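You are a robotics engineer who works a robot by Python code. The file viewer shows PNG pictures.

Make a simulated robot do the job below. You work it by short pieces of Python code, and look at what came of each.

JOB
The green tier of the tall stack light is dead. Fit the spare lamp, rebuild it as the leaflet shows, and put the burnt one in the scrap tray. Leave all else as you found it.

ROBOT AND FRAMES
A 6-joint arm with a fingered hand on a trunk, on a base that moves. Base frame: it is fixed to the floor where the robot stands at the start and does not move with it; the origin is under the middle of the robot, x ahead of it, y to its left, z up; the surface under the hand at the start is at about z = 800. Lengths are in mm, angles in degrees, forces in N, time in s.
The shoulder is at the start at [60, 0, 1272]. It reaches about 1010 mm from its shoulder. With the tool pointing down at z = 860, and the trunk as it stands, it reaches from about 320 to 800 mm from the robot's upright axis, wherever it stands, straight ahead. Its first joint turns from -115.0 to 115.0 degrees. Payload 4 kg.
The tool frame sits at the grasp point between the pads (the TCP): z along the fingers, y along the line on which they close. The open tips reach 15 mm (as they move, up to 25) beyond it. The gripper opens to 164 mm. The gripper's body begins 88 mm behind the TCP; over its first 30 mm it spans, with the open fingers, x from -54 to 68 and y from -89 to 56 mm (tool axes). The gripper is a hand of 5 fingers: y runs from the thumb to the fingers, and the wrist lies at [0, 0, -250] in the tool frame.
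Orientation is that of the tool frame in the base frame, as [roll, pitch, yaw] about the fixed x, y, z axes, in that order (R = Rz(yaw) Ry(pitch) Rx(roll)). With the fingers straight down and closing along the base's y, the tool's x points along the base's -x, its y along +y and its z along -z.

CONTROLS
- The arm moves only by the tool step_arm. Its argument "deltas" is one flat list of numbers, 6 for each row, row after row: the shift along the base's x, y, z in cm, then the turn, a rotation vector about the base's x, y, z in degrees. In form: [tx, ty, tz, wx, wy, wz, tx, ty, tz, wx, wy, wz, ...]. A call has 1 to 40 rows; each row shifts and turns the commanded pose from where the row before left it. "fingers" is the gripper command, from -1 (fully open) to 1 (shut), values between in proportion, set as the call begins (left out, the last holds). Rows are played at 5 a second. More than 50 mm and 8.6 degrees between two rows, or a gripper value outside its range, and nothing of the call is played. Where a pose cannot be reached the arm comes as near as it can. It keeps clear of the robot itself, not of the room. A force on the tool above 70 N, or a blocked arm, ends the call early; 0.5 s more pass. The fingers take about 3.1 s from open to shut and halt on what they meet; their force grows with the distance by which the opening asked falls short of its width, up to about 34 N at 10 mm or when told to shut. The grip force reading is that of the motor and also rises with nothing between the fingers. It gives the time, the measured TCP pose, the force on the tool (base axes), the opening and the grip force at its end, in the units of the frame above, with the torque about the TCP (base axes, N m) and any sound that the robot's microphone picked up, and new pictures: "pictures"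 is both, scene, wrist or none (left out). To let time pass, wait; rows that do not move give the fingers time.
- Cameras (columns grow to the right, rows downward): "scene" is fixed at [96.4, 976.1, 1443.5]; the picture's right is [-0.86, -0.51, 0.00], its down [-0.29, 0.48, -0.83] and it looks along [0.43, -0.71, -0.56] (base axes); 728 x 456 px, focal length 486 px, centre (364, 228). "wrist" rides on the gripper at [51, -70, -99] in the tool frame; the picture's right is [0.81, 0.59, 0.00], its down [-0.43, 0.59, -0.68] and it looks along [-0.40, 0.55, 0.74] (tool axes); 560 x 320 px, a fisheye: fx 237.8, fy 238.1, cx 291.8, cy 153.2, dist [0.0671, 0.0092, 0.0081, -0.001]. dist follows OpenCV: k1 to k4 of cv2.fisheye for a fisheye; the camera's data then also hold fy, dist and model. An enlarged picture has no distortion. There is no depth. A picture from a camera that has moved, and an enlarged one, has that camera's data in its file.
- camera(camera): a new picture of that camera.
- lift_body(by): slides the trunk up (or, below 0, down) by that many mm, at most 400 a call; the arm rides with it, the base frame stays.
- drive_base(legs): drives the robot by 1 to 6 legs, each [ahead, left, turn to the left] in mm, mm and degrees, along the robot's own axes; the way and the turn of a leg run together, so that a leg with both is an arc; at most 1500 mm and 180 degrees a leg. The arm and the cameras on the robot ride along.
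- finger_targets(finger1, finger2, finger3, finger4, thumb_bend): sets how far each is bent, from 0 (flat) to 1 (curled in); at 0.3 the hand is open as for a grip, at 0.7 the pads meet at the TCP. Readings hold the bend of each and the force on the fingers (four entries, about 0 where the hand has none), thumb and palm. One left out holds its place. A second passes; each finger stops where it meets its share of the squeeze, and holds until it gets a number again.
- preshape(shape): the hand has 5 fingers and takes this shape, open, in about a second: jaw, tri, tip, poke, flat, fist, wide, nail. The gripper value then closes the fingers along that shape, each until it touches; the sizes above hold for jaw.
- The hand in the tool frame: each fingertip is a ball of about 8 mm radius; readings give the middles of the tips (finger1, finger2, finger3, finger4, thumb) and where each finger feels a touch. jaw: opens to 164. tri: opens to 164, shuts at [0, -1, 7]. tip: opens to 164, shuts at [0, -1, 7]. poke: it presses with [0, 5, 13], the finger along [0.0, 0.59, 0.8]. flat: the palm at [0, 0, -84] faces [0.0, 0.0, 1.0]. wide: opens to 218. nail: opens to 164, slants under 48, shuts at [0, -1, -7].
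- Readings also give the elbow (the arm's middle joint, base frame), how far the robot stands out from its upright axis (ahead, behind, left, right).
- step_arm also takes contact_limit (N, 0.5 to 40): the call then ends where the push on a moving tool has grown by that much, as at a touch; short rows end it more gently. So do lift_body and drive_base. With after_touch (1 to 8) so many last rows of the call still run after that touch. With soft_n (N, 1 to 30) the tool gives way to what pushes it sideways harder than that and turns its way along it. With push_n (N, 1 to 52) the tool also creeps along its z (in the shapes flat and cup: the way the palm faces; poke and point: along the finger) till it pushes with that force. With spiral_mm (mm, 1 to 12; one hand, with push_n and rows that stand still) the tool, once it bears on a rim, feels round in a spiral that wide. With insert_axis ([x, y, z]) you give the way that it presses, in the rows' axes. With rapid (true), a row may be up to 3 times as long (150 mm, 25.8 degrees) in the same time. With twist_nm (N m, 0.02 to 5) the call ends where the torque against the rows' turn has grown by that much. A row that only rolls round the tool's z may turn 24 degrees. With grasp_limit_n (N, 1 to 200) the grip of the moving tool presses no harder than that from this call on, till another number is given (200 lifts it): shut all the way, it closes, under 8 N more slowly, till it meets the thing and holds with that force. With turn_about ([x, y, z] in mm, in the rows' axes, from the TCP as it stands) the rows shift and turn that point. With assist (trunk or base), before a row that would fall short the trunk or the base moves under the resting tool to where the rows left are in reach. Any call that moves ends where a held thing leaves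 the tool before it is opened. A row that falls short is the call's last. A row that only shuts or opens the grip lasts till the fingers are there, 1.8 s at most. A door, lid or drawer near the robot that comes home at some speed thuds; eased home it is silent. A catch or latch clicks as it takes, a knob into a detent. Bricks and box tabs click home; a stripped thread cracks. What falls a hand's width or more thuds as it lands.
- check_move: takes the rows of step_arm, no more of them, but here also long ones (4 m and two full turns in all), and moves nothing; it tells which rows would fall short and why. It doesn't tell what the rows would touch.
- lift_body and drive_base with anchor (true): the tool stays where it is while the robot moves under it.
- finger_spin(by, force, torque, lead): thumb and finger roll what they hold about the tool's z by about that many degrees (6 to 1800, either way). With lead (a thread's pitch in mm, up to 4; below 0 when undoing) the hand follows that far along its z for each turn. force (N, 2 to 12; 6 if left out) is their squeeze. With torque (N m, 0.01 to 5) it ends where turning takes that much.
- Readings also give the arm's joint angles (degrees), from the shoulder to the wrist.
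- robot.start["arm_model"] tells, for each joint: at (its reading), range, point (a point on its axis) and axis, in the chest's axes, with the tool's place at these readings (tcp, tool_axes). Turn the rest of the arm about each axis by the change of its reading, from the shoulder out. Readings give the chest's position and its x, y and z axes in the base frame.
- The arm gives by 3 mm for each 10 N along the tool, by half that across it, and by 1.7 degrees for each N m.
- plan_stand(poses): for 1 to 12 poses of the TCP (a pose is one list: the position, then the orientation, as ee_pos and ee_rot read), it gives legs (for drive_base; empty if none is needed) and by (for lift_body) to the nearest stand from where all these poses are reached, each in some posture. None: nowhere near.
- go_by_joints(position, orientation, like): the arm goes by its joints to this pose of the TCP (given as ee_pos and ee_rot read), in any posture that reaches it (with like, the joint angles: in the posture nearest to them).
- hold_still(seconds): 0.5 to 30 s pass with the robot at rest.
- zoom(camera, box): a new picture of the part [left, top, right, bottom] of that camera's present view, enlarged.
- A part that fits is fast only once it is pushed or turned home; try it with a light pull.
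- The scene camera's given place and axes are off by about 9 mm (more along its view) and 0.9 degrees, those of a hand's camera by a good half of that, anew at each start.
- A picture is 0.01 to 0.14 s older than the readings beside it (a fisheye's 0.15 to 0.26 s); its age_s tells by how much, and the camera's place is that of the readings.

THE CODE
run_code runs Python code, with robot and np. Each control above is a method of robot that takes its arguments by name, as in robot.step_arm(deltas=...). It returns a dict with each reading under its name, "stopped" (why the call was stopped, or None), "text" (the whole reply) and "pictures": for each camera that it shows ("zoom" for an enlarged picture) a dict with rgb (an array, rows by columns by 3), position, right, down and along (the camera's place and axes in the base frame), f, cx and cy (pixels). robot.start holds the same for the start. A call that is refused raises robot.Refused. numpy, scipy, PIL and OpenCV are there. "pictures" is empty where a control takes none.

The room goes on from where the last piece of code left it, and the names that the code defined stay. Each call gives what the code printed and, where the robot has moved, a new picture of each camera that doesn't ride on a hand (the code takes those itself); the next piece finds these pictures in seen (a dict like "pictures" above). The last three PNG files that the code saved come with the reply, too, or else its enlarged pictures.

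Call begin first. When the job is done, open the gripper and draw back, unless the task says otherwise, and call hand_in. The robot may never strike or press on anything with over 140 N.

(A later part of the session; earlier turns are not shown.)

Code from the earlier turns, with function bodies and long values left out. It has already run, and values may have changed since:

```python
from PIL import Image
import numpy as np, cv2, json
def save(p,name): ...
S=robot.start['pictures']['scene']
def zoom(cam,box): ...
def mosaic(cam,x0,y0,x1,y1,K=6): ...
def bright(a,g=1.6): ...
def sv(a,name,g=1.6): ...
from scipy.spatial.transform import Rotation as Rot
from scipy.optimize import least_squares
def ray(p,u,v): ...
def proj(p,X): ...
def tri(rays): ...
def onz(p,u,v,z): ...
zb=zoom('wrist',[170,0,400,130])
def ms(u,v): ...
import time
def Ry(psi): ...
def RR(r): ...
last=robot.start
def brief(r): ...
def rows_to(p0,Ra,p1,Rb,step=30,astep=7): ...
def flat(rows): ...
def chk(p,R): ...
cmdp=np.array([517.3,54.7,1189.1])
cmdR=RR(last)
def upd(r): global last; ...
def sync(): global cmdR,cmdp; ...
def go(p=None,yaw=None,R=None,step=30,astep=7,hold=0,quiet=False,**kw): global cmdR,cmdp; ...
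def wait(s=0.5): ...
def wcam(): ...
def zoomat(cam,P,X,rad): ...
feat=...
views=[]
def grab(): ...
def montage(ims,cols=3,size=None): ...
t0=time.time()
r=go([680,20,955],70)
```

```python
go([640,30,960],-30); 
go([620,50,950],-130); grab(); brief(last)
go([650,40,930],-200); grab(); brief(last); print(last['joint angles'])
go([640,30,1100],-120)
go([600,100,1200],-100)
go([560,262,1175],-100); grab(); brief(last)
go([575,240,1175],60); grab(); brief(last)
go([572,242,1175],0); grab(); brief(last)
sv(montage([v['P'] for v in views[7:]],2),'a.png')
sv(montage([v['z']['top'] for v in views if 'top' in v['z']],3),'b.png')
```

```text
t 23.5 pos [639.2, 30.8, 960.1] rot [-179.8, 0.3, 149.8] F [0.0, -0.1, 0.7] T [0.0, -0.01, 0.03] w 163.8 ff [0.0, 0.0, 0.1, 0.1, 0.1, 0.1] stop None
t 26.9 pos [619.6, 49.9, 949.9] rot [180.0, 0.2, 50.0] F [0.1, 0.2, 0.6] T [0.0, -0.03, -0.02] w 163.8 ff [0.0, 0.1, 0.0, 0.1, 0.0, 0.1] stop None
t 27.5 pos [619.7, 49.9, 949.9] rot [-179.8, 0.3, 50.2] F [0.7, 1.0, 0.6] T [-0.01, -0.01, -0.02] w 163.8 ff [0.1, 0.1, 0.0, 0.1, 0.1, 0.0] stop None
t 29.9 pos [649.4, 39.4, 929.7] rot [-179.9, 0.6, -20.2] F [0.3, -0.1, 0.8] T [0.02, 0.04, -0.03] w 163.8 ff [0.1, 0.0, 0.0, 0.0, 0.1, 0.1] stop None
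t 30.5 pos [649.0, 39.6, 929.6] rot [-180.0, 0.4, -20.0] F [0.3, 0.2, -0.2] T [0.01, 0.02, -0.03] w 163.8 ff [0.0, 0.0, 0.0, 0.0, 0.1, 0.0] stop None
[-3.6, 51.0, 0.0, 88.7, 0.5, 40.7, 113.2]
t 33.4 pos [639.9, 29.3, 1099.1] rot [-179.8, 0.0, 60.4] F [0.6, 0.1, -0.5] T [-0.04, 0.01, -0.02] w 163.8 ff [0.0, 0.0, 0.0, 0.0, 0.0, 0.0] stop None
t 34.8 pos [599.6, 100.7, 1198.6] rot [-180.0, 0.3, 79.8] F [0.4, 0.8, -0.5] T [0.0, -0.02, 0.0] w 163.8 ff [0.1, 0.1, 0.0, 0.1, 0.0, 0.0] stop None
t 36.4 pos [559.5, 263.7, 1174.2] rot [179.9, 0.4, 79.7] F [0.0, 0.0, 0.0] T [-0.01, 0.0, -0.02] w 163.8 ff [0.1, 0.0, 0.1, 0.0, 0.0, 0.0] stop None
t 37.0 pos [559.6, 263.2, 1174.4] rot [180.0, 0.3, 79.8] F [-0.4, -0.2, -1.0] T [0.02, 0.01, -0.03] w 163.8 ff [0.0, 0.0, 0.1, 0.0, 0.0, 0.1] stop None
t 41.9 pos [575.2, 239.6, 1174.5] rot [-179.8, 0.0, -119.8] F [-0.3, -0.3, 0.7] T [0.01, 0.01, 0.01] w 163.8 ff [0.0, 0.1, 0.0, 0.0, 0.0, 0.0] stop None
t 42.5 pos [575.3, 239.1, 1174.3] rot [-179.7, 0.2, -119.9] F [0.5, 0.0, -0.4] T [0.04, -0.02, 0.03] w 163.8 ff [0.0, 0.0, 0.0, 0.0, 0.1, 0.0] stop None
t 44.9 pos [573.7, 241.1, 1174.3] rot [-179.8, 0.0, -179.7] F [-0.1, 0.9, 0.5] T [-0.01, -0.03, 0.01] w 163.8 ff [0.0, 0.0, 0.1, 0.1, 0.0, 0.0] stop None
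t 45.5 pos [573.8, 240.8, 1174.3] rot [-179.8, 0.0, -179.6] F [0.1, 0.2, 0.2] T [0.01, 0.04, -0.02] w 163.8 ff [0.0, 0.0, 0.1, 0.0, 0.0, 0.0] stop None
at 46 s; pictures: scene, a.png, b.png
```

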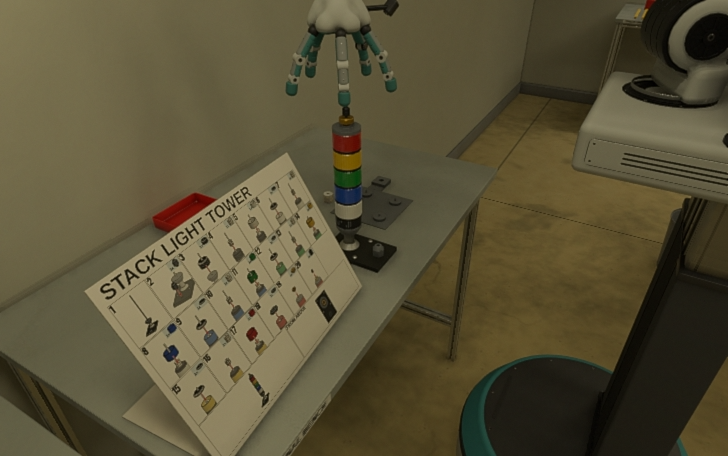

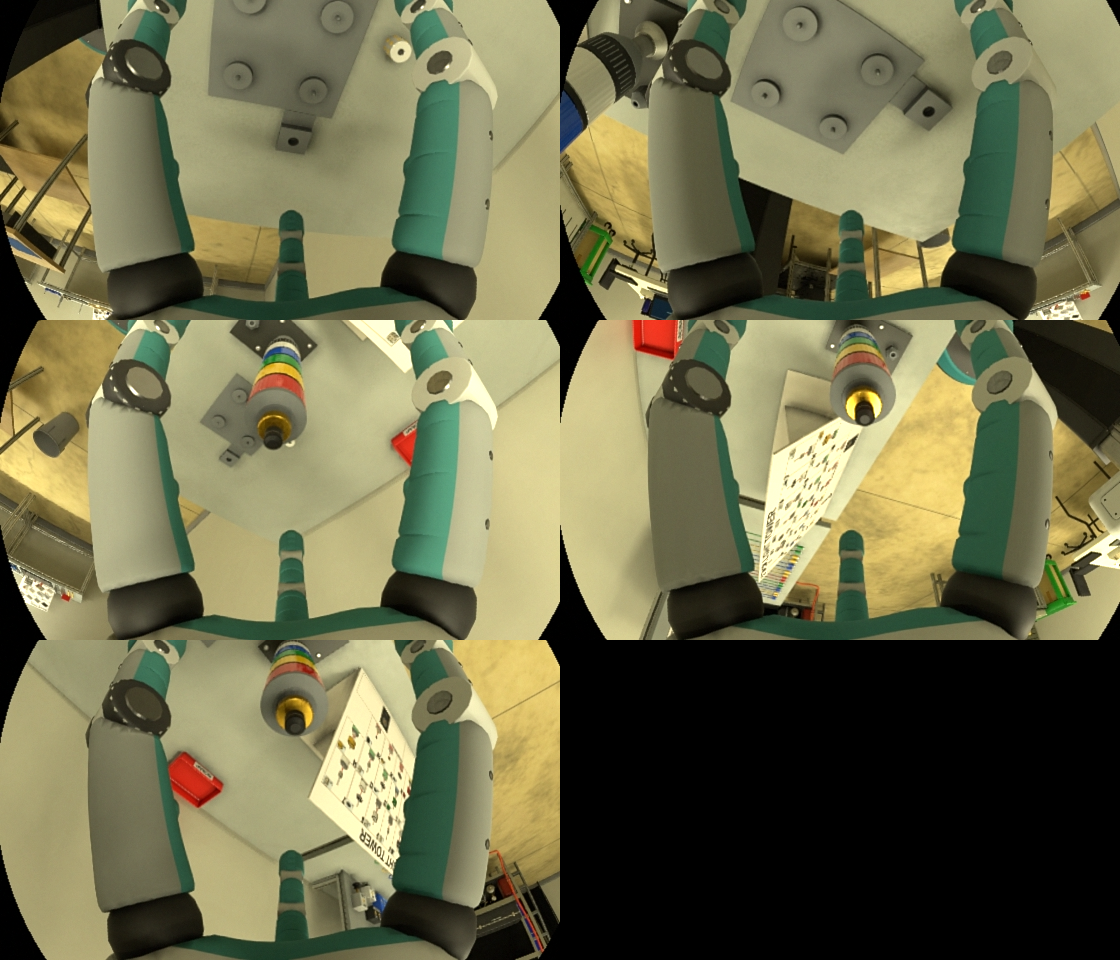

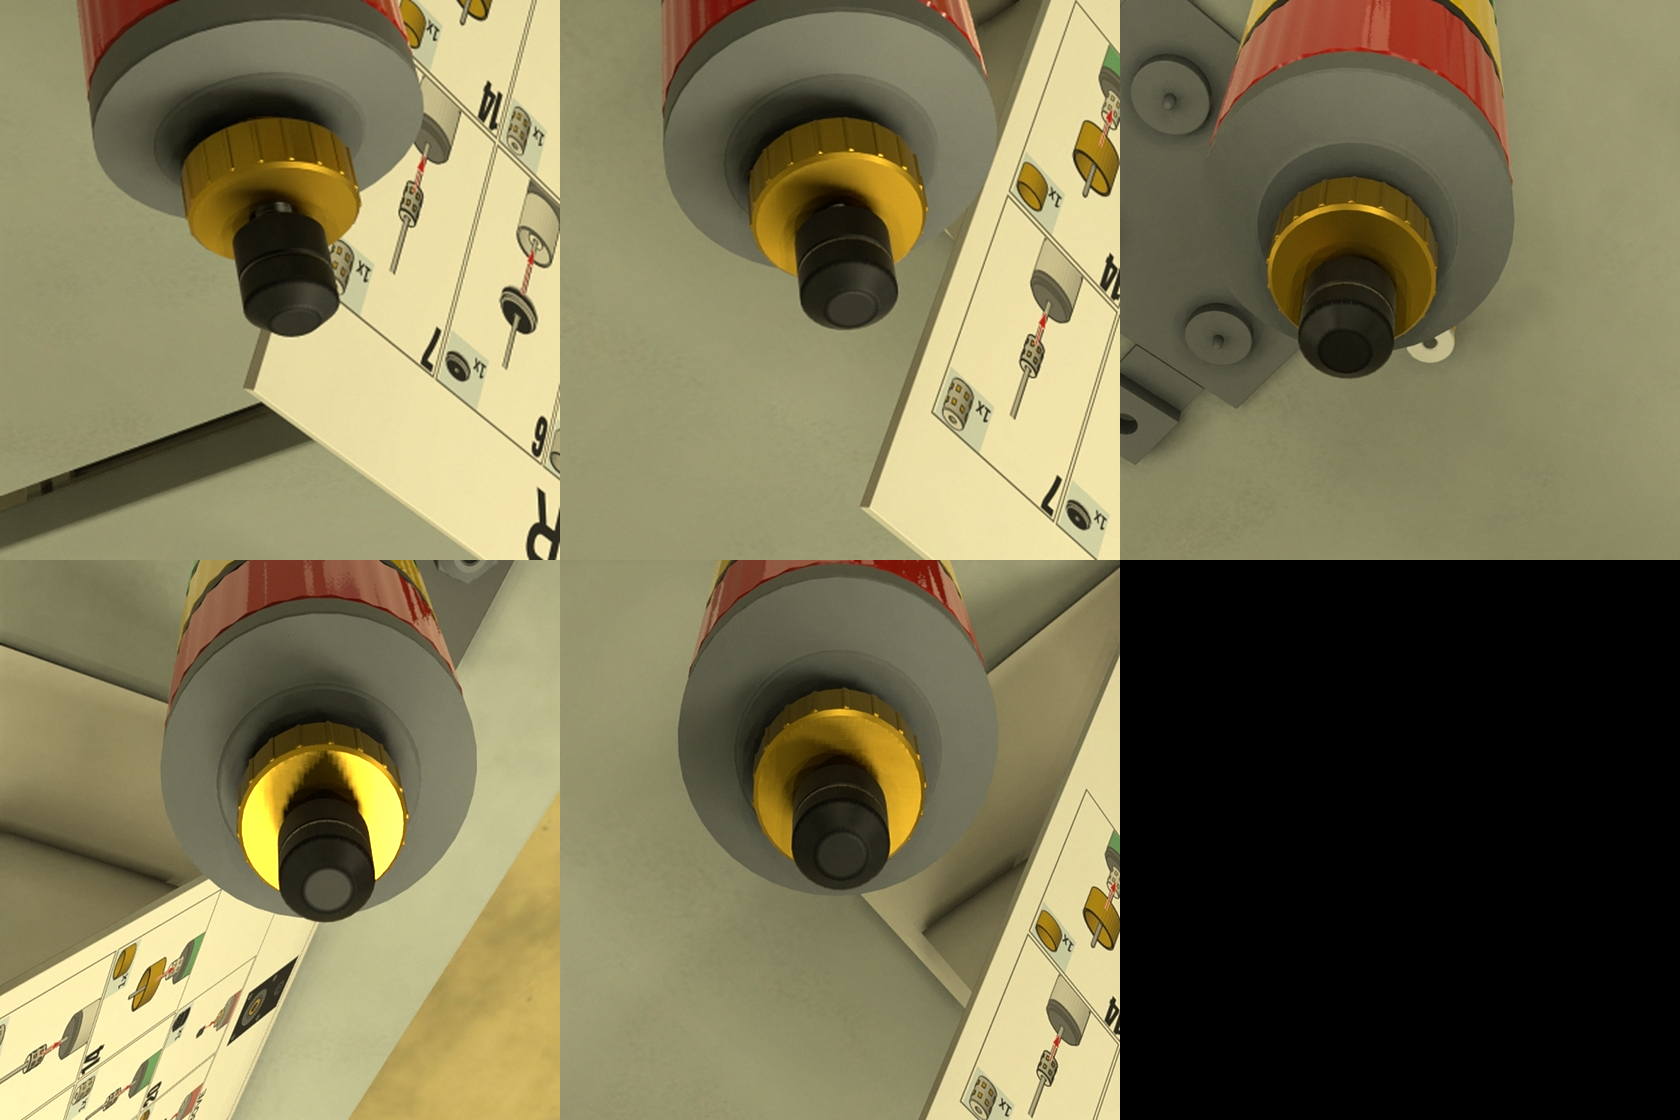

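```python
HE=np.zeros(6)   # wrist cam correction: tool-frame shift (mm), tool-frame rotvec (deg)
SC=np.zeros(6)
def cor(p,he=None,sc=None):
    q=dict(p)
    if p.get('cam')=='wrist':
        he=HE if he is None else he
        R=p['R']; D=R@Rot.from_rotvec(he[3:],degrees=True).as_matrix()@R.T
        q['position']=np.array(p['position'])+R@he[:3]
    else:
        sc=SC if sc is None else sc
        D=Rot.from_rotvec(sc[3:],degrees=True).as_matrix(); q['position']=np.array(p['position'])+sc[:3]
    for k in('right','down','along'): q[k]=D@np.array(p[k])
    return q
obs=[]
for i,uv in zip([i for i,v in enumerate(views) if 'top' in v['z']],[(296,319),(289,308),(225,350),(325,330),(281,295)]):
    obs.append((views[i]['z']['top'],'captop',np.array(uv,float)))
tiles=[]
for i,v in enumerate(views):
    if 'spare' in v['z']:
        z=v['z']['spare']; g=z['rgb'][...,0].astype(np.float32); g=cv2.GaussianBlur(g,(0,0),1.5)
        th=0.5*(np.median(g)+np.percentile(g,99.3))
        m=(g>th).astype(np.uint8)
        cs,_=cv2.findContours(m,cv2.RETR_EXTERNAL,cv2.CHAIN_APPROX_NONE)
        c=max(cs,key=cv2.contourArea); im=z['rgb'].copy()
        if len(c)>20:
            e=cv2.fitEllipse(c); cv2.ellipse(im,e,(255,0,0),1); print(i,np.round(e[0],1),np.round(e[1],1))
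            v['spare_e']=e
        cv2.putText(im,str(i),(10,40),0,1.5,(255,255,255),2); tiles.append(im)
sv(montage(tiles,4,400),'a.png')
```

```text
0 [293.5 278.5] [ 81.3 100. ]
1 [293.6 268.4] [ 94.8 124.8]
2 [320.2 314.4] [ 85.7 134.7]
3 [327.8 316.8] [ 96.4 145.7]
4 [289.3 273.6] [107.8 149.5]
5 [327.5 380.3] [112.1 141.5]
6 [323.7 382.1] [113.9 142.9]
7 [231.4 288.6] [113.6 159.5]
9 [254.9 285.9] [45.8 84.4]
11 [306.5 253.4] [410.4 695.8]
at 46 s; pictures: a.png
```

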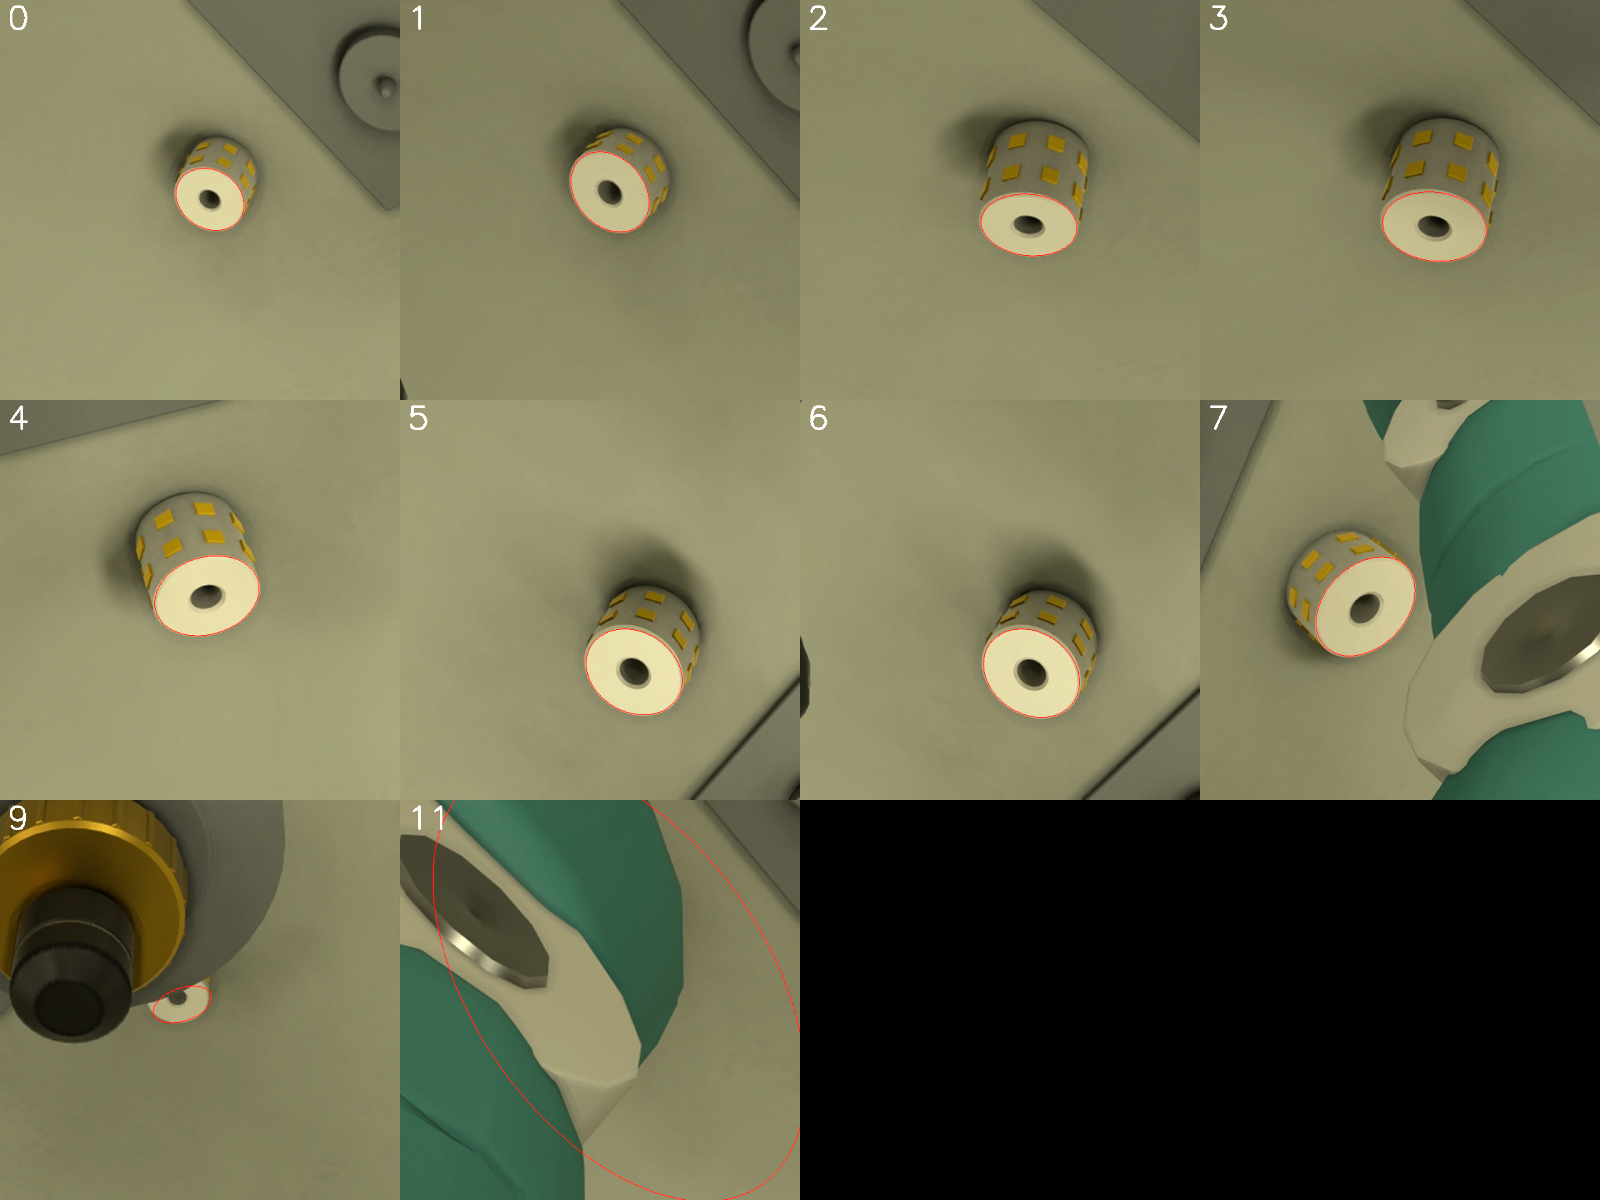

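```python
for i in range(8): obs.append((views[i]['z']['spare'],'spare',np.array(views[i]['spare_e'][0])))
PT={'captop':np.array([572,242,1120.]),'spare':np.array([735,86,815.])}
def ba(obs,fit_sc=False):
    global HE,SC
    names=sorted({o[1] for o in obs})
    def res(x):
        he=x[:6];sc=x[6:12];out=[he[:3]/5*0.4,he[3:]/0.6*0.4,sc[:3]/9*0.4,sc[3:]/0.9*0.4]
        for p,n,uv in obs:
            X=x[12+3*names.index(n):][:3]; q=cor(p,he,sc)
            o,d=ray(q,*uv); v=X-o; e=v-d*(v@d)
            out.append(e/ (0.6+np.linalg.norm(v)/500))
        return np.concatenate(out)
    x0=np.r_[HE,SC,np.concatenate([PT[n] for n in names])]
    s=least_squares(res,x0,loss='soft_l1',f_scale=0.7)
    HE=s.x[:6];SC=s.x[6:12]
    for i,n in enumerate(names): PT[n]=s.x[12+3*i:15+3*i]
    print('HE',HE,'SC',SC)
    for n in names:
        es=[]
        for p,m,uv in obs:
            if m==n:
                o,d=ray(cor(p),*uv); es.append(np.linalg.norm(np.cross(PT[n]-o,d)))
        print(n,PT[n],np.round(es,1))
ba(obs)
def crop(z,X,h=50,out=200):
    c=proj(cor(z),X); s=out/(2*h)
    M=np.array([[s,0,out/2-s*c[0]],[0,s,out/2-s*c[1]]])
    return cv2.warpAffine(z['rgb'],M,(out,out),flags=cv2.INTER_CUBIC),c,s
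# peg tips from view 2 picks
for k,uv in {'peg1':(232,211),'peg2':(228,212),'peg3':(237,214),'peg4':(230,209)}.items():
    o,d=ray(cor(views[2]['z'][k]),uv[0]*1.4,uv[1]*1.4)
    o2,d2={'peg1':ray(cor(views[0]['P']),254,13),'peg2':ray(cor(views[0]['P']),283,46),'peg3':ray(cor(views[0]['P']),223,40),'peg4':ray(cor(views[0]['P']),252,71)}[k]
    PT[k]=o+d*(PT['spare'][2]-8-o[2])/d[2]; print(k,PT[k])
tiles=[];tinfo=[]
for k in ['peg1','peg2','peg3','peg4']:
    for i in range(9):
        if k in views[i]['z']:
            im,c,s=crop(views[i]['z'][k],PT[k],50,200)
        else: im=np.zeros((200,200,3),np.uint8);c=s=None
        tiles.append(im);tinfo.append((k,i,c,s))
sv(montage(tiles,9),'a.png',2.2)
```

```text
HE [-1.09  0.74 -1.15 -0.58  0.04  0.05] SC [-0. -0.  0. -0. -0. -0.]
captop [ 566.58  236.   1125.87] [0.3 0.4 0.1 0.8 0.3]
spare [723.42  87.82 823.36] [0.7 0.7 1.  0.5 0.1 0.6 0.5 1. ]
peg1 [569.9   11.41 815.36]
peg2 [568.86  98.07 815.36]
peg3 [655.96  12.81 815.36]
peg4 [655.16  98.92 815.36]
at 46 s; pictures: a.png
```

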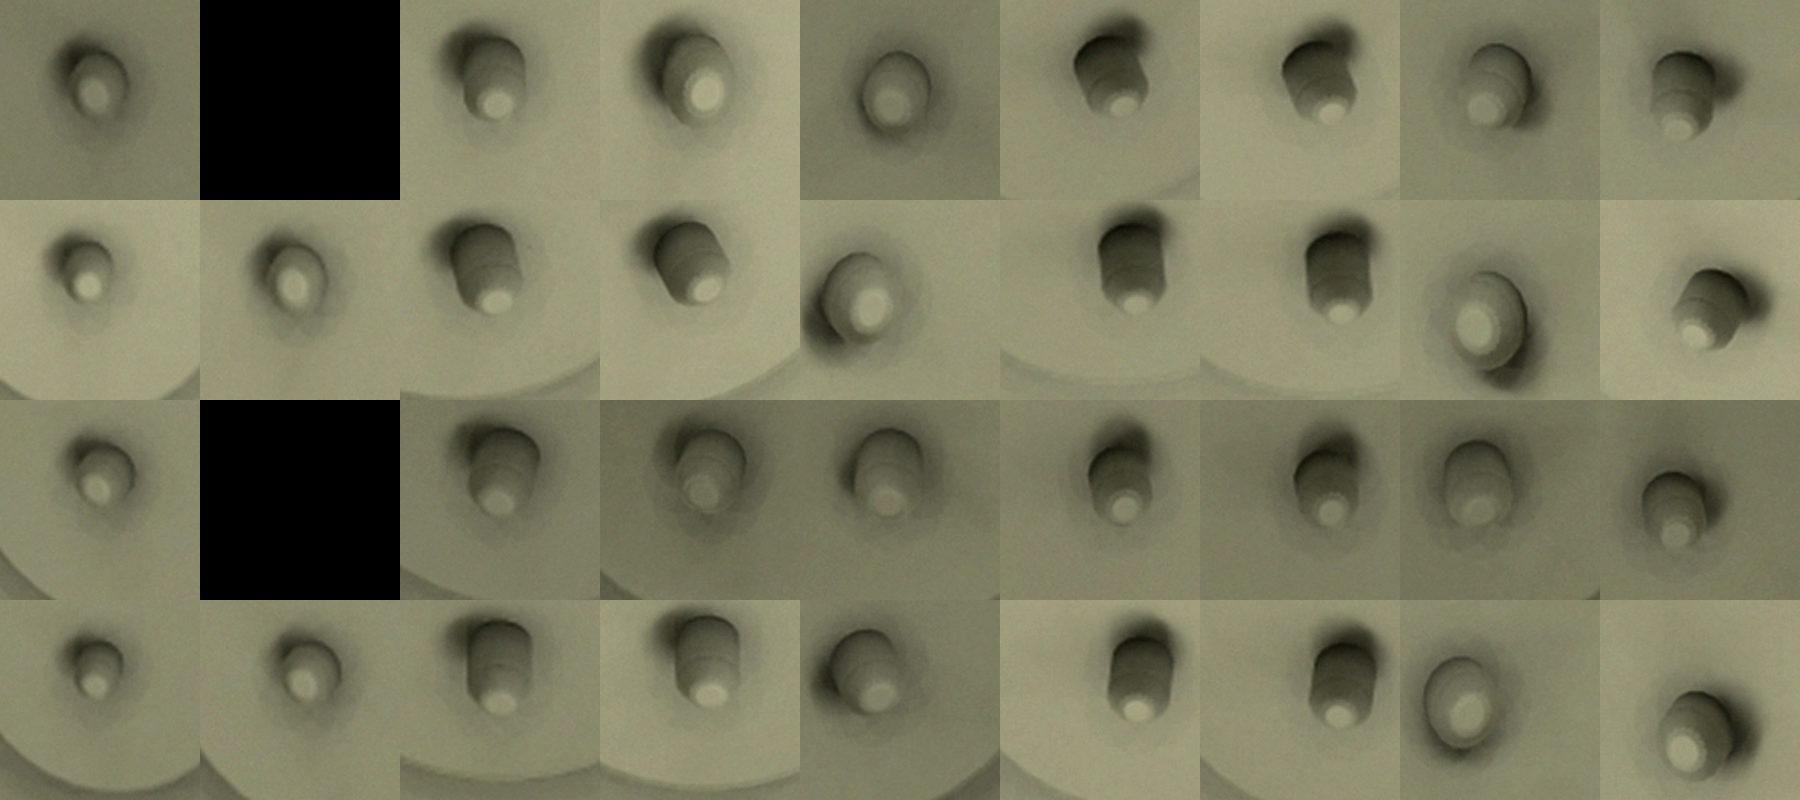

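```python
picks=[(93,93),None,(497,103),(705,95),(891,105),(1123,105),(1330,111),(1484,107),(1678,127),
(87,285),(293,287),(497,301),(706,289),(872,307),(1135,304),(1340,312),(1475,327),(1693,334),
(96,489),None,(497,502),(702,493),(887,501),(1124,508),(1331,511),(1476,510),(1675,532),
(95,684),(303,684),(500,702),(710,695),(878,695),(1136,711),(1338,715),(1468,713),(1685,750)]
for (k,i,c,s),p in zip(tinfo,picks):
    if p is None: continue
    uv=c+(np.array([p[0]%200,p[1]%200])-100)/s
    obs.append((views[i]['z'][k],k,uv))
PT['hole']=np.array([654,-62,812.]);PT['gland']=np.array([495,232,836.])
for n,a in [('captop',(276,73)),('spare',(168,591)),('hole',(488,511)),('peg1',(572,619)),('peg2',(476,711)),('peg3',(397,571))]:
    obs.append((S,n,np.array([300+a[0]/6,95+a[1]/6])))
obs.append((views[2]['z']['hole'],'hole',np.array([241.5*1.4,217.5*1.4])))
zb['cam']='wrist';zb['R']=RR(robot.start)
obs.append((zb,'hole',np.array([81,158.])))
ba(obs)
def circ(c,r,n=90):
    a=np.linspace(0,2*np.pi,n,endpoint=False); return np.array(c,float)+r*np.c_[np.cos(a),np.sin(a),0*a]
def draw(z,circles,col=(255,0,255),im=None):
    im=bright(z['rgb']) if im is None else im
    q=cor(z)
    for c,r in circles:
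        for u,v in proj(q,circ(c,r,60)): cv2.circle(im,(int(round(u*8)),int(round(v*8))),6,col,-1,cv2.LINE_AA,3)
    return im
def szoom(X,rad=40):
    q=cor(S); c=proj(q,X); h=q['f']*rad/np.linalg.norm(np.array(X)-q['position'])
    z=zoom('scene',[c[0]-h*1.6,c[1]-h,c[0]+h*1.6,c[1]+h]); z['cam']='scene'; return z
# heights along the tower from the scene mosaic: near-side edge points
ax=PT['captop'][:2]
q=cor(S); dirc=q['position'][:2]-ax; dirc/=np.linalg.norm(dirc)
def zat(u,v,r):
    o,d=ray(q,300+u/6,95+v/6); t=((ax+dirc*r-o[:2])@dirc)/(d[:2]@dirc); return (o+t*d)[2]
def wid(u1,u2,v):
    o,d1=ray(q,300+u1/6,95+v/6);o,d2=ray(q,300+u2/6,95+v/6); t=((ax-o[:2])@dirc)/((d1+d2)[:2]@dirc/2); return np.linalg.norm(d1-d2)*t
print('dia cover',wid(191,368,195),'lens',wid(199,370,400),'nut',wid(232,324,145),'cap',wid(252,301,100))
for n,u,v,r in [('cap bottom',277,130,7.5),('nut top',278,152,14),('nut bot',278,179,14),('cover top',280,222,28),('cover bot',280,246,28),('red bot',282,343,28),('yel top',282,359,28),('yel bot',284,451,28),('grn top',284,465,28),('grn bot',286,553,28),('blue top',286,568,28),('blue bot',288,652,28)]: print(n,round(zat(u,v,r),1))
```

```text
HE [ -0.96   1.52 -11.44  -0.58   0.02   0.2 ] SC [-2.17 -4.62  5.16 -0.43 -0.31 -0.41]
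captop [ 566.67  236.19 1136.76] [0.6 0.6 0.3 1.  0.  0.2]
hole [649.59 -63.38 824.32] [0.7 0.3 0.7]
peg1 [569.42  11.18 828.65] [0.3 0.5 0.3 0.6 0.9 1.  0.4 1.5 0.5]
peg2 [568.36  95.97 829.03] [0.4 1.4 0.3 0.1 0.5 0.8 0.7 0.3 1.1 0.3]
peg3 [654.19  12.15 828.49] [0.4 0.6 0.2 0.6 0.6 0.8 0.2 1.5 0.2]
peg4 [653.02  97.07 828.8 ] [0.6 1.2 0.7 0.2 0.3 0.7 0.6 0.3 1. ]
spare [723.13  87.5  834.7 ] [0.6 1.1 0.9 0.4 0.1 0.7 0.5 0.7 0.6]
dia cover 55.985538813677245 lens 56.41235181432603 nut 28.810037905048336 cap 15.208122289739157
cap bottom 1121.1
nut top 1116.5
nut bot 1107.7
cover top 1099.3
cover bot 1091.5
red bot 1058.8
yel top 1053.3
yel bot 1020.8
grn top 1015.8
grn bot 983.4
blue top 977.7
blue bot 945.4
at 46 s; pictures: none, as the robot has not moved
```

```python
def go(p=None,yaw=None,R=None,step=30,astep=7,hold=0,quiet=False,**kw):
    global cmdp,cmdR
    p0=np.array(last['ee_pos'],float); Ra=RR(last)
    p=cmdp.copy() if p is None else np.array(p,float)
    if R is None: R=cmdR if yaw is None else Ry(yaw)
    rows=rows_to(p0,Ra,p,R,step,astep)+[[0]*6]*hold
    while rows:
        r=upd(robot.step_arm(deltas=flat(rows[:40]),**kw)); rows=rows[40:]
        if r['stopped']: break
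    err=np.linalg.norm(np.array(r['ee_pos'])-p)
    if r['stopped'] or err>6: sync()
    else: cmdp=p;cmdR=R
    if not quiet or r['stopped'] or err>6: brief(r)
    if 'sound' in r or 'heard' in r['text']: print([l for l in r['text'].split('\n') if 'sound' in l or 'heard' in l])
    return r
for k in ['peg1','peg2','peg3','peg4','spare','hole']: feat[k]=PT[k]-[0,0,8]
del feat['gland'],feat['top']
go([590,0,1190],0)
go([600,0,980],0)
def Rt(rx,ry,yaw=0): return Rot.from_rotvec([rx,ry,0],degrees=True).as_matrix()@Ry(yaw)
n0=len(views)
for p,R in [([640,20,930],Rt(-25,0)),([620,30,930],Rt(0,25)),([610,-20,940],Rt(20,-20,-100))]:
    go(p,R=R); grab()
go([600,0,980],0)
tiles=[];tinfo=[]
for i in range(n0,len(views)):
    for k in ['peg1','peg2','peg3','peg4','spare','hole']:
        if k in views[i]['z']: im,c,s=crop(views[i]['z'][k],PT[k],75,300)
        else: im=np.zeros((300,300,3),np.uint8);c=s=None
        tiles.append(im);tinfo.append((k,i,c,s))
sv(montage(tiles,6),'a.png',2.0)
```

```text
t 48.3 pos [588.7, -0.9, 1190.5] rot [-179.9, 0.0, 179.7] F [0.4, -1.2, -0.7] T [0.01, 0.0, 0.03] w 163.8 ff [0.1, 0.0, 0.0, 0.1, 0.1, 0.0] stop None
t 51.1 pos [601.9, -0.0, 978.0] rot [180.0, 0.2, 179.8] F [-0.6, 0.3, 0.3] T [-0.03, -0.01, -0.03] w 163.8 ff [0.1, 0.0, 0.1, 0.0, 0.0, 0.0] stop None
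t 53.0 pos [637.8, 22.9, 930.0] rot [-155.1, 0.1, -179.9] F [0.3, -0.5, 0.8] T [0.01, -0.03, 0.0] w 163.8 ff [0.0, 0.1, 0.0, 0.0, 0.0, 0.1] stop None
t 55.4 pos [619.7, 28.9, 930.9] rot [179.8, -25.4, -179.6] F [0.0, 0.0, -0.8] T [0.02, -0.01, 0.0] w 163.8 ff [0.0, 0.0, 0.1, 0.0, 0.0, 0.0] stop None
t 59.3 pos [609.7, -21.1, 940.5] rot [162.9, -22.4, 83.1] F [0.5, 0.0, 0.3] T [0.01, 0.0, 0.01] w 163.8 ff [0.0, 0.0, 0.0, 0.0, 0.1, 0.1] stop None
t 63.3 pos [599.4, 1.4, 977.6] rot [-179.8, -0.2, -179.8] F [0.0, 0.6, -0.5] T [-0.03, 0.0, -0.02] w 163.8 ff [0.1, 0.1, 0.0, 0.0, 0.0, 0.0] stop None
at 63 s; pictures: scene, a.png
```

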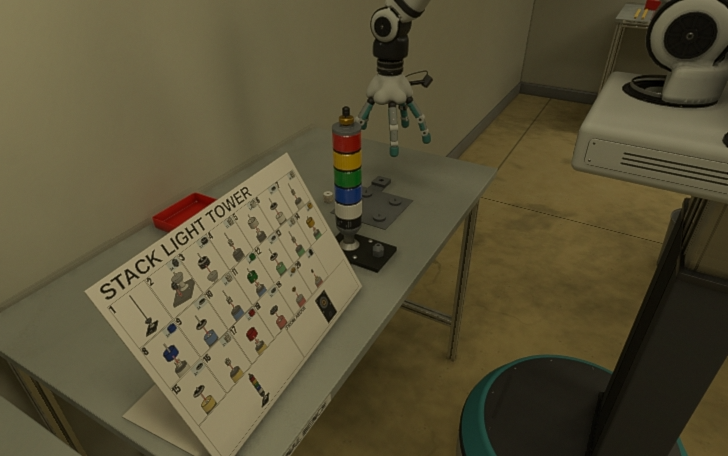

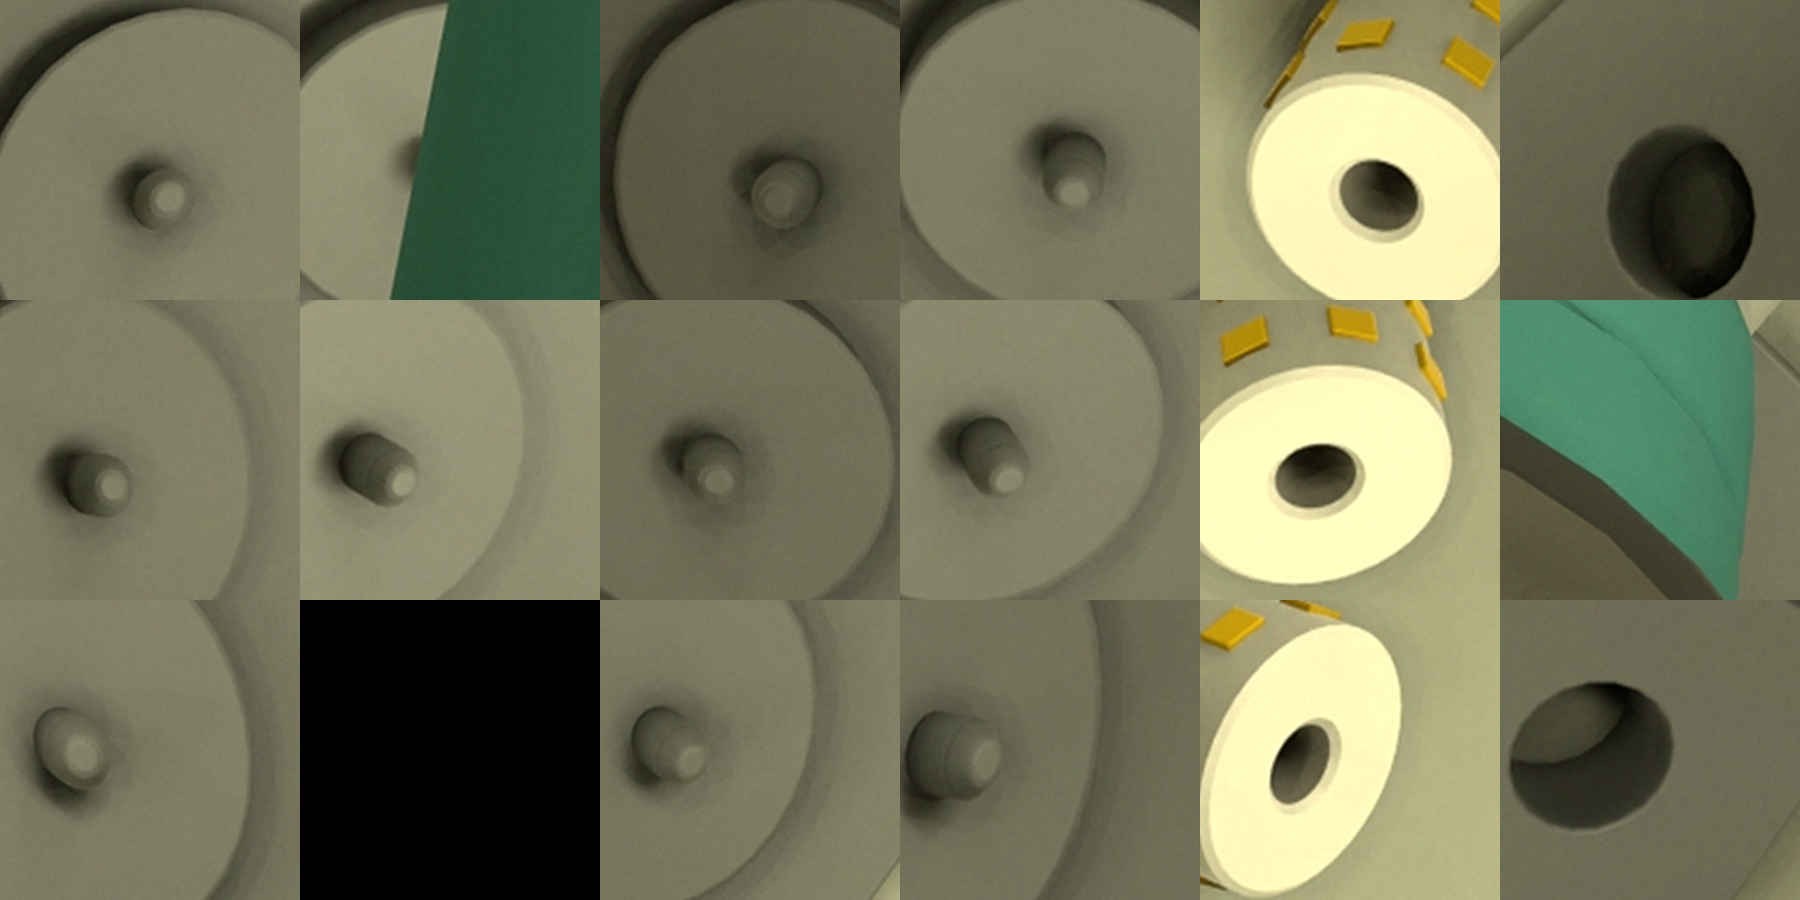

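```python
picks=[(167,197),None,(774,201),(1072,192),(1377,200),(1681,212),
(112,489),(399,482),(714,481),(1008,480),(1317,479),None,
(82,751),None,(688,762),(985,755),(1303,765),(1591,755)]
for (k,i,c,s),p in zip(tinfo,picks):
    if p is None: continue
    uv=c+(np.array([p[0]%300,p[1]%300])-150)/s
    obs.append((views[i]['z'][k],k,uv))
ba(obs)
def W():
    P=wcam(); P['tcp']=np.array(last['ee_pos'],float); P['R']=RR(last); P['cam']='wrist'; return P
def fw(w): return 1-2*w/164
def grip(w,n=3,**kw):
    r=upd(robot.step_arm(deltas=[0]*6*n,fingers=float(fw(w)),**kw)); return r
ims=[];sims=[]
for sh,w in [('jaw',60),('tri',60),('tri',25),('tip',25)]:
    upd(robot.preshape(shape=sh)); grip(w,8); wait(0.5)
    print(sh,w,last['gripper_width'],last['fingertips'],last['bend'])
    ims.append(W()); sims.append(szoom(np.array(last['ee_pos'])+[0,0,40],80))
sv(montage(ims,2),'a.png'); sv(montage(sims,2),'b.png')
```

```text
HE [-0.82  1.24 -1.   -0.59  0.01  0.14] SC [-2.56 -6.4  -3.19 -0.3  -0.25 -0.34]
captop [ 566.54  236.15 1126.1 ] [0.4 0.5 0.3 0.8 0.1 0.3]
hole [650.48 -63.32 812.23] [0.5 0.2 0.9 0.3 0.1]
peg1 [569.27  11.11 817.76] [0.4 0.4 0.2 0.6 1.1 1.4 0.5 1.4 0.3 0.4 0.3 0.4]
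peg2 [568.17  95.95 818.14] [0.5 1.3 0.4 0.1 0.4 0.9 1.  0.4 1.3 0.3 0.4]
peg3 [654.25  12.09 817.64] [0.4 0.5 0.2 0.6 0.7 1.1 0.3 1.6 0.5 0.7 0.3 0.4]
peg4 [652.96  97.2  817.97] [0.7 1.1 0.7 0.2 0.3 0.9 0.9 0.4 1.  0.4 0.2 0.1]
spare [723.2   87.69 824.2 ] [0.7 1.  0.7 0.3 0.1 1.  0.9 0.9 0.2 0.9 0.4 0.7]
jaw 60 58.8 [[34.7, -11.8, 7.8], [22.0, 29.9, 6.5], [-21.4, 29.8, 7.2], [-34.8, -11.8, 7.0], [0.2, -38.0, 7.1]] [0.56, 0.56, 0.56, 0.56, 0.55]
tri 60 60.7 [[111.8, -36.2, -11.0], [22.1, 31.1, 6.1], [-22.1, 31.8, 5.0], [-111.5, -35.2, -10.2], [0.3, -37.5, 7.0]] [0.0, 0.55, 0.55, 0.0, 0.56]
tri 25 23.7 [[112.9, -37.5, -11.2], [12.1, 16.2, 6.1], [-11.5, 15.7, 7.2], [-111.8, -36.2, -8.9], [0.7, -19.7, 6.3]] [0.0, 0.64, 0.64, 0.0, 0.64]
tip 25 25.5 [[112.9, -37.5, -11.2], [12.0, 16.6, 6.4], [-12.4, 15.9, 5.9], [-111.8, -36.2, -8.9], [0.1, -20.3, 6.7]] [0.0, 0.64, 0.64, 0.0, 0.64]
at 85 s; pictures: scene, a.png, b.png
```

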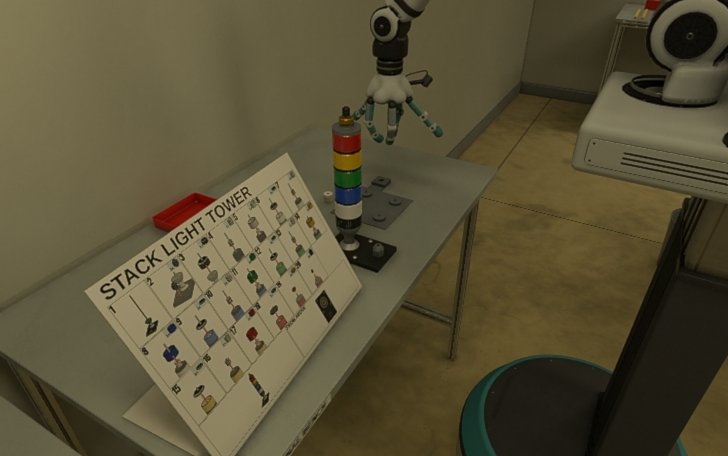

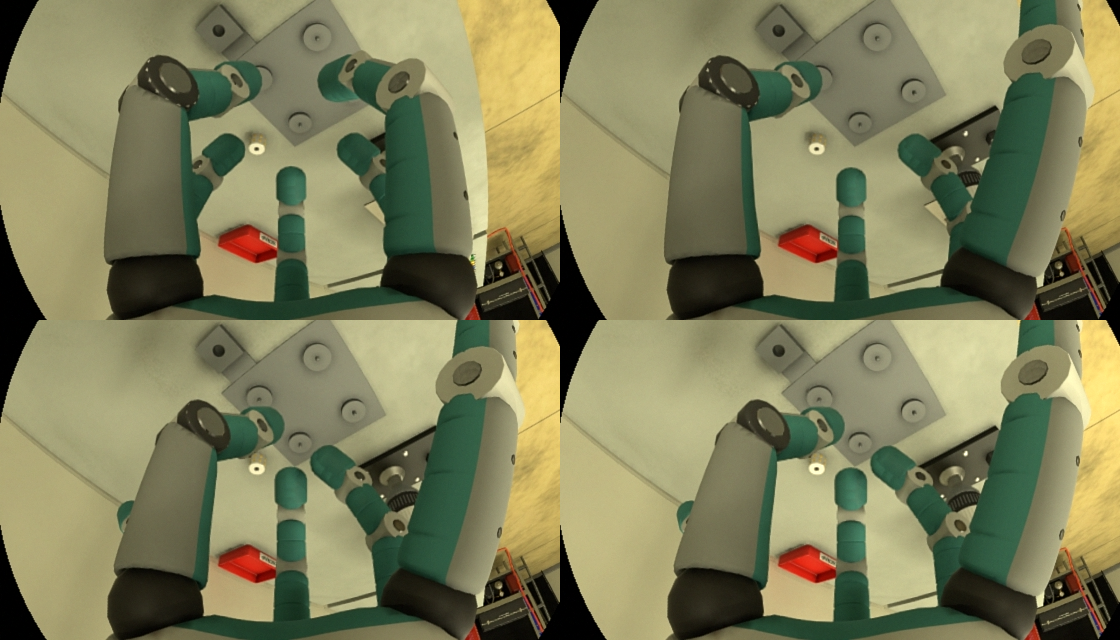

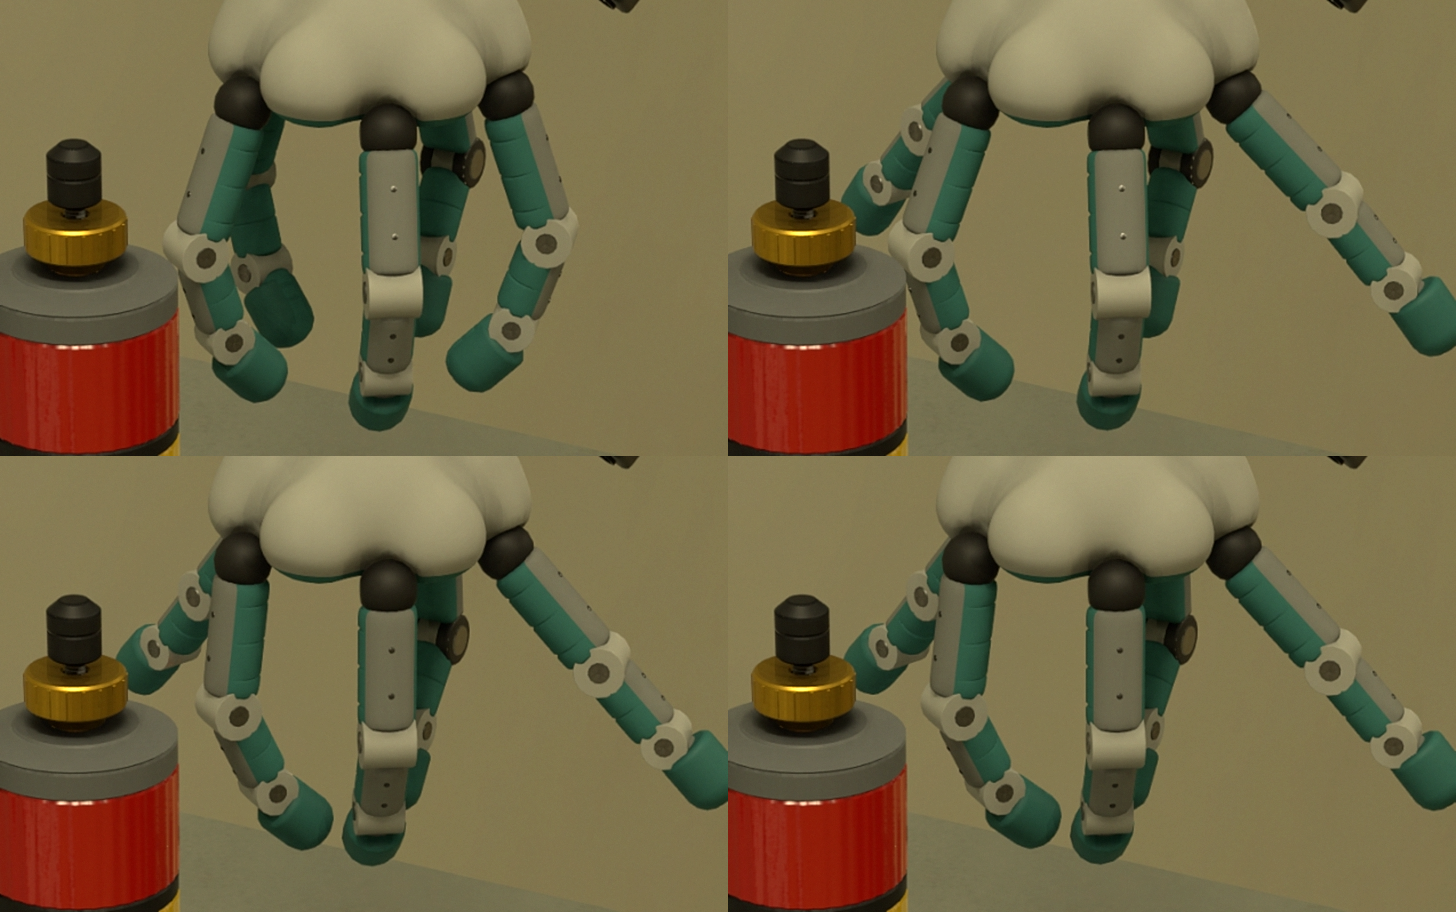

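```python
go([560,-130,900],0); go([560,-130,830],hold=2)
r=go([560,-130,808],step=2,contact_limit=2); print(r['text'])
wait(0.6); brief(last); print(last['fingertips'])
go([560,-130,900])
ax=PT['captop'][:2].copy()
q=cor(S); dirc=q['position'][:2]-ax; dirc/=np.linalg.norm(dirc)
for n,u,v,r in [('cap bottom',277,130,7.5),('nut top',278,152,14),('nut bot',278,179,14),('cover top',280,222,28),('cover bot',280,246,28),('red bot',282,343,28),('yel top',282,359,28),('yel bot',284,451,28),('grn top',284,465,28),('grn bot',286,553,28),('blue top',286,568,28),('blue bot',288,652,28)]: print(n,round(zat(u,v,r),1))
zt=szoom([ax[0],ax[1],1100],32)
im=draw(zt,[((*ax,1126.1),3.5),((*ax,1110),7.5),((*ax,1105.8),14),((*ax,1097),14),((*ax,1088.6),28),((*ax,1080.8),28)])
Image.fromarray(np.vstack([bright(zt['rgb'],2.2),im])).save('a.png')
```

```text
t 86.9 pos [560.4, -131.3, 901.1] rot [180.0, -0.2, -180.0] F [-0.4, 0.3, -0.2] T [-0.01, -0.02, -0.02] w 25.5 ff [0.0, 0.0, 0.0, 0.0, 0.1, 0.1] stop None
t 88.3 pos [558.9, -130.1, 829.7] rot [179.8, 0.1, 179.9] F [0.0, -0.1, 0.3] T [0.0, -0.05, 0.0] w 25.5 ff [0.0, 0.1, 0.0, 0.0, 0.1, 0.1] stop None
t 90.7 pos [560.0, -130.0, 815.9] rot [179.9, 0.1, 180.0] F [0.0, -0.5, 0.2] T [-0.01, 0.02, 0.0] w 25.6 ff [0.0, 0.0, 0.0, 0.0, 0.2, 0.0] stop stopped in row 9: the force on the tool changed by as much as was asked; the commanded pose now lies on the row's line, as far along as the tool got
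time: 90.7
ee_pos: [560.0, -130.0, 815.9]
ee_rot: [179.9, 0.1, 180.0]
wrist_force: [0.0, -0.5, 0.2]
torque: [-0.01, 0.02, 0.0]
gripper_width: 25.6
finger_force: 0.1
shape: tip
bend: [0.0, 0.64, 0.64, 0.0, 0.64]
finger forces: [0.0, 0.0, 0.0, 0.0, 0.2, 0.0]
fingertips: [[112.9, -37.5, -11.2], [12.0, 16.6, 6.4], [-12.4, 15.9, 5.9], [-111.8, -36.2, -8.9], [0.0, -20.3, 6.7]]
joint angles: [14.8, 58.3, 0.0, 98.8, 0.8, 22.8, -105.5]
elbow: [367.1, -81.9, 1423.9]
joints allow a turn about the tool's z of: [270.0, -70.0]
trunk travel left (down, up): [-800.0, 190.0]
robot x, y, heading: [-1.5, -2.5, -0.2]
stands out: [684.0, 308.0, 308.0, 308.0]
chest position: [2.4, 0.7, 1271.3]
chest axes: [[1.0, 0.0, -0.0019], [0.0, 1.0, -0.0003], [0.0019, 0.0003, 1.0]]
stopped in row 9: the force on the tool changed by as much as was asked; the commanded pose now lies on the row's line, as far along as the tool got
t 91.2 pos [559.9, -130.0, 815.9] rot [179.8, 0.1, 180.0] F [0.1, -0.4, 1.2] T [-0.03, 0.02, 0.02] w 25.6 ff [0.0, 0.0, 0.0, 0.1, 0.2, 0.0] stop None
[[112.9, -37.5, -11.2], [12.0, 16.6, 6.4], [-12.4, 15.9, 5.9], [-111.8, -36.2, -8.9], [0.0, -20.3, 6.7]]
t 92.3 pos [559.3, -129.4, 899.6] rot [-179.7, 0.5, 179.9] F [-0.3, 0.5, -0.6] T [-0.02, 0.0, 0.04] w 25.6 ff [0.0, 0.0, 0.0, 0.0, 0.0, 0.0] stop None
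cap bottom 1110.9
nut top 1106.2
nut bot 1097.5
cover top 1089.1
cover bot 1081.2
red bot 1048.5
yel top 1043.0
yel bot 1010.6
grn top 1005.5
grn bot 973.1
blue top 967.4
blue bot 935.0
at 92 s; pictures: scene, a.png
```

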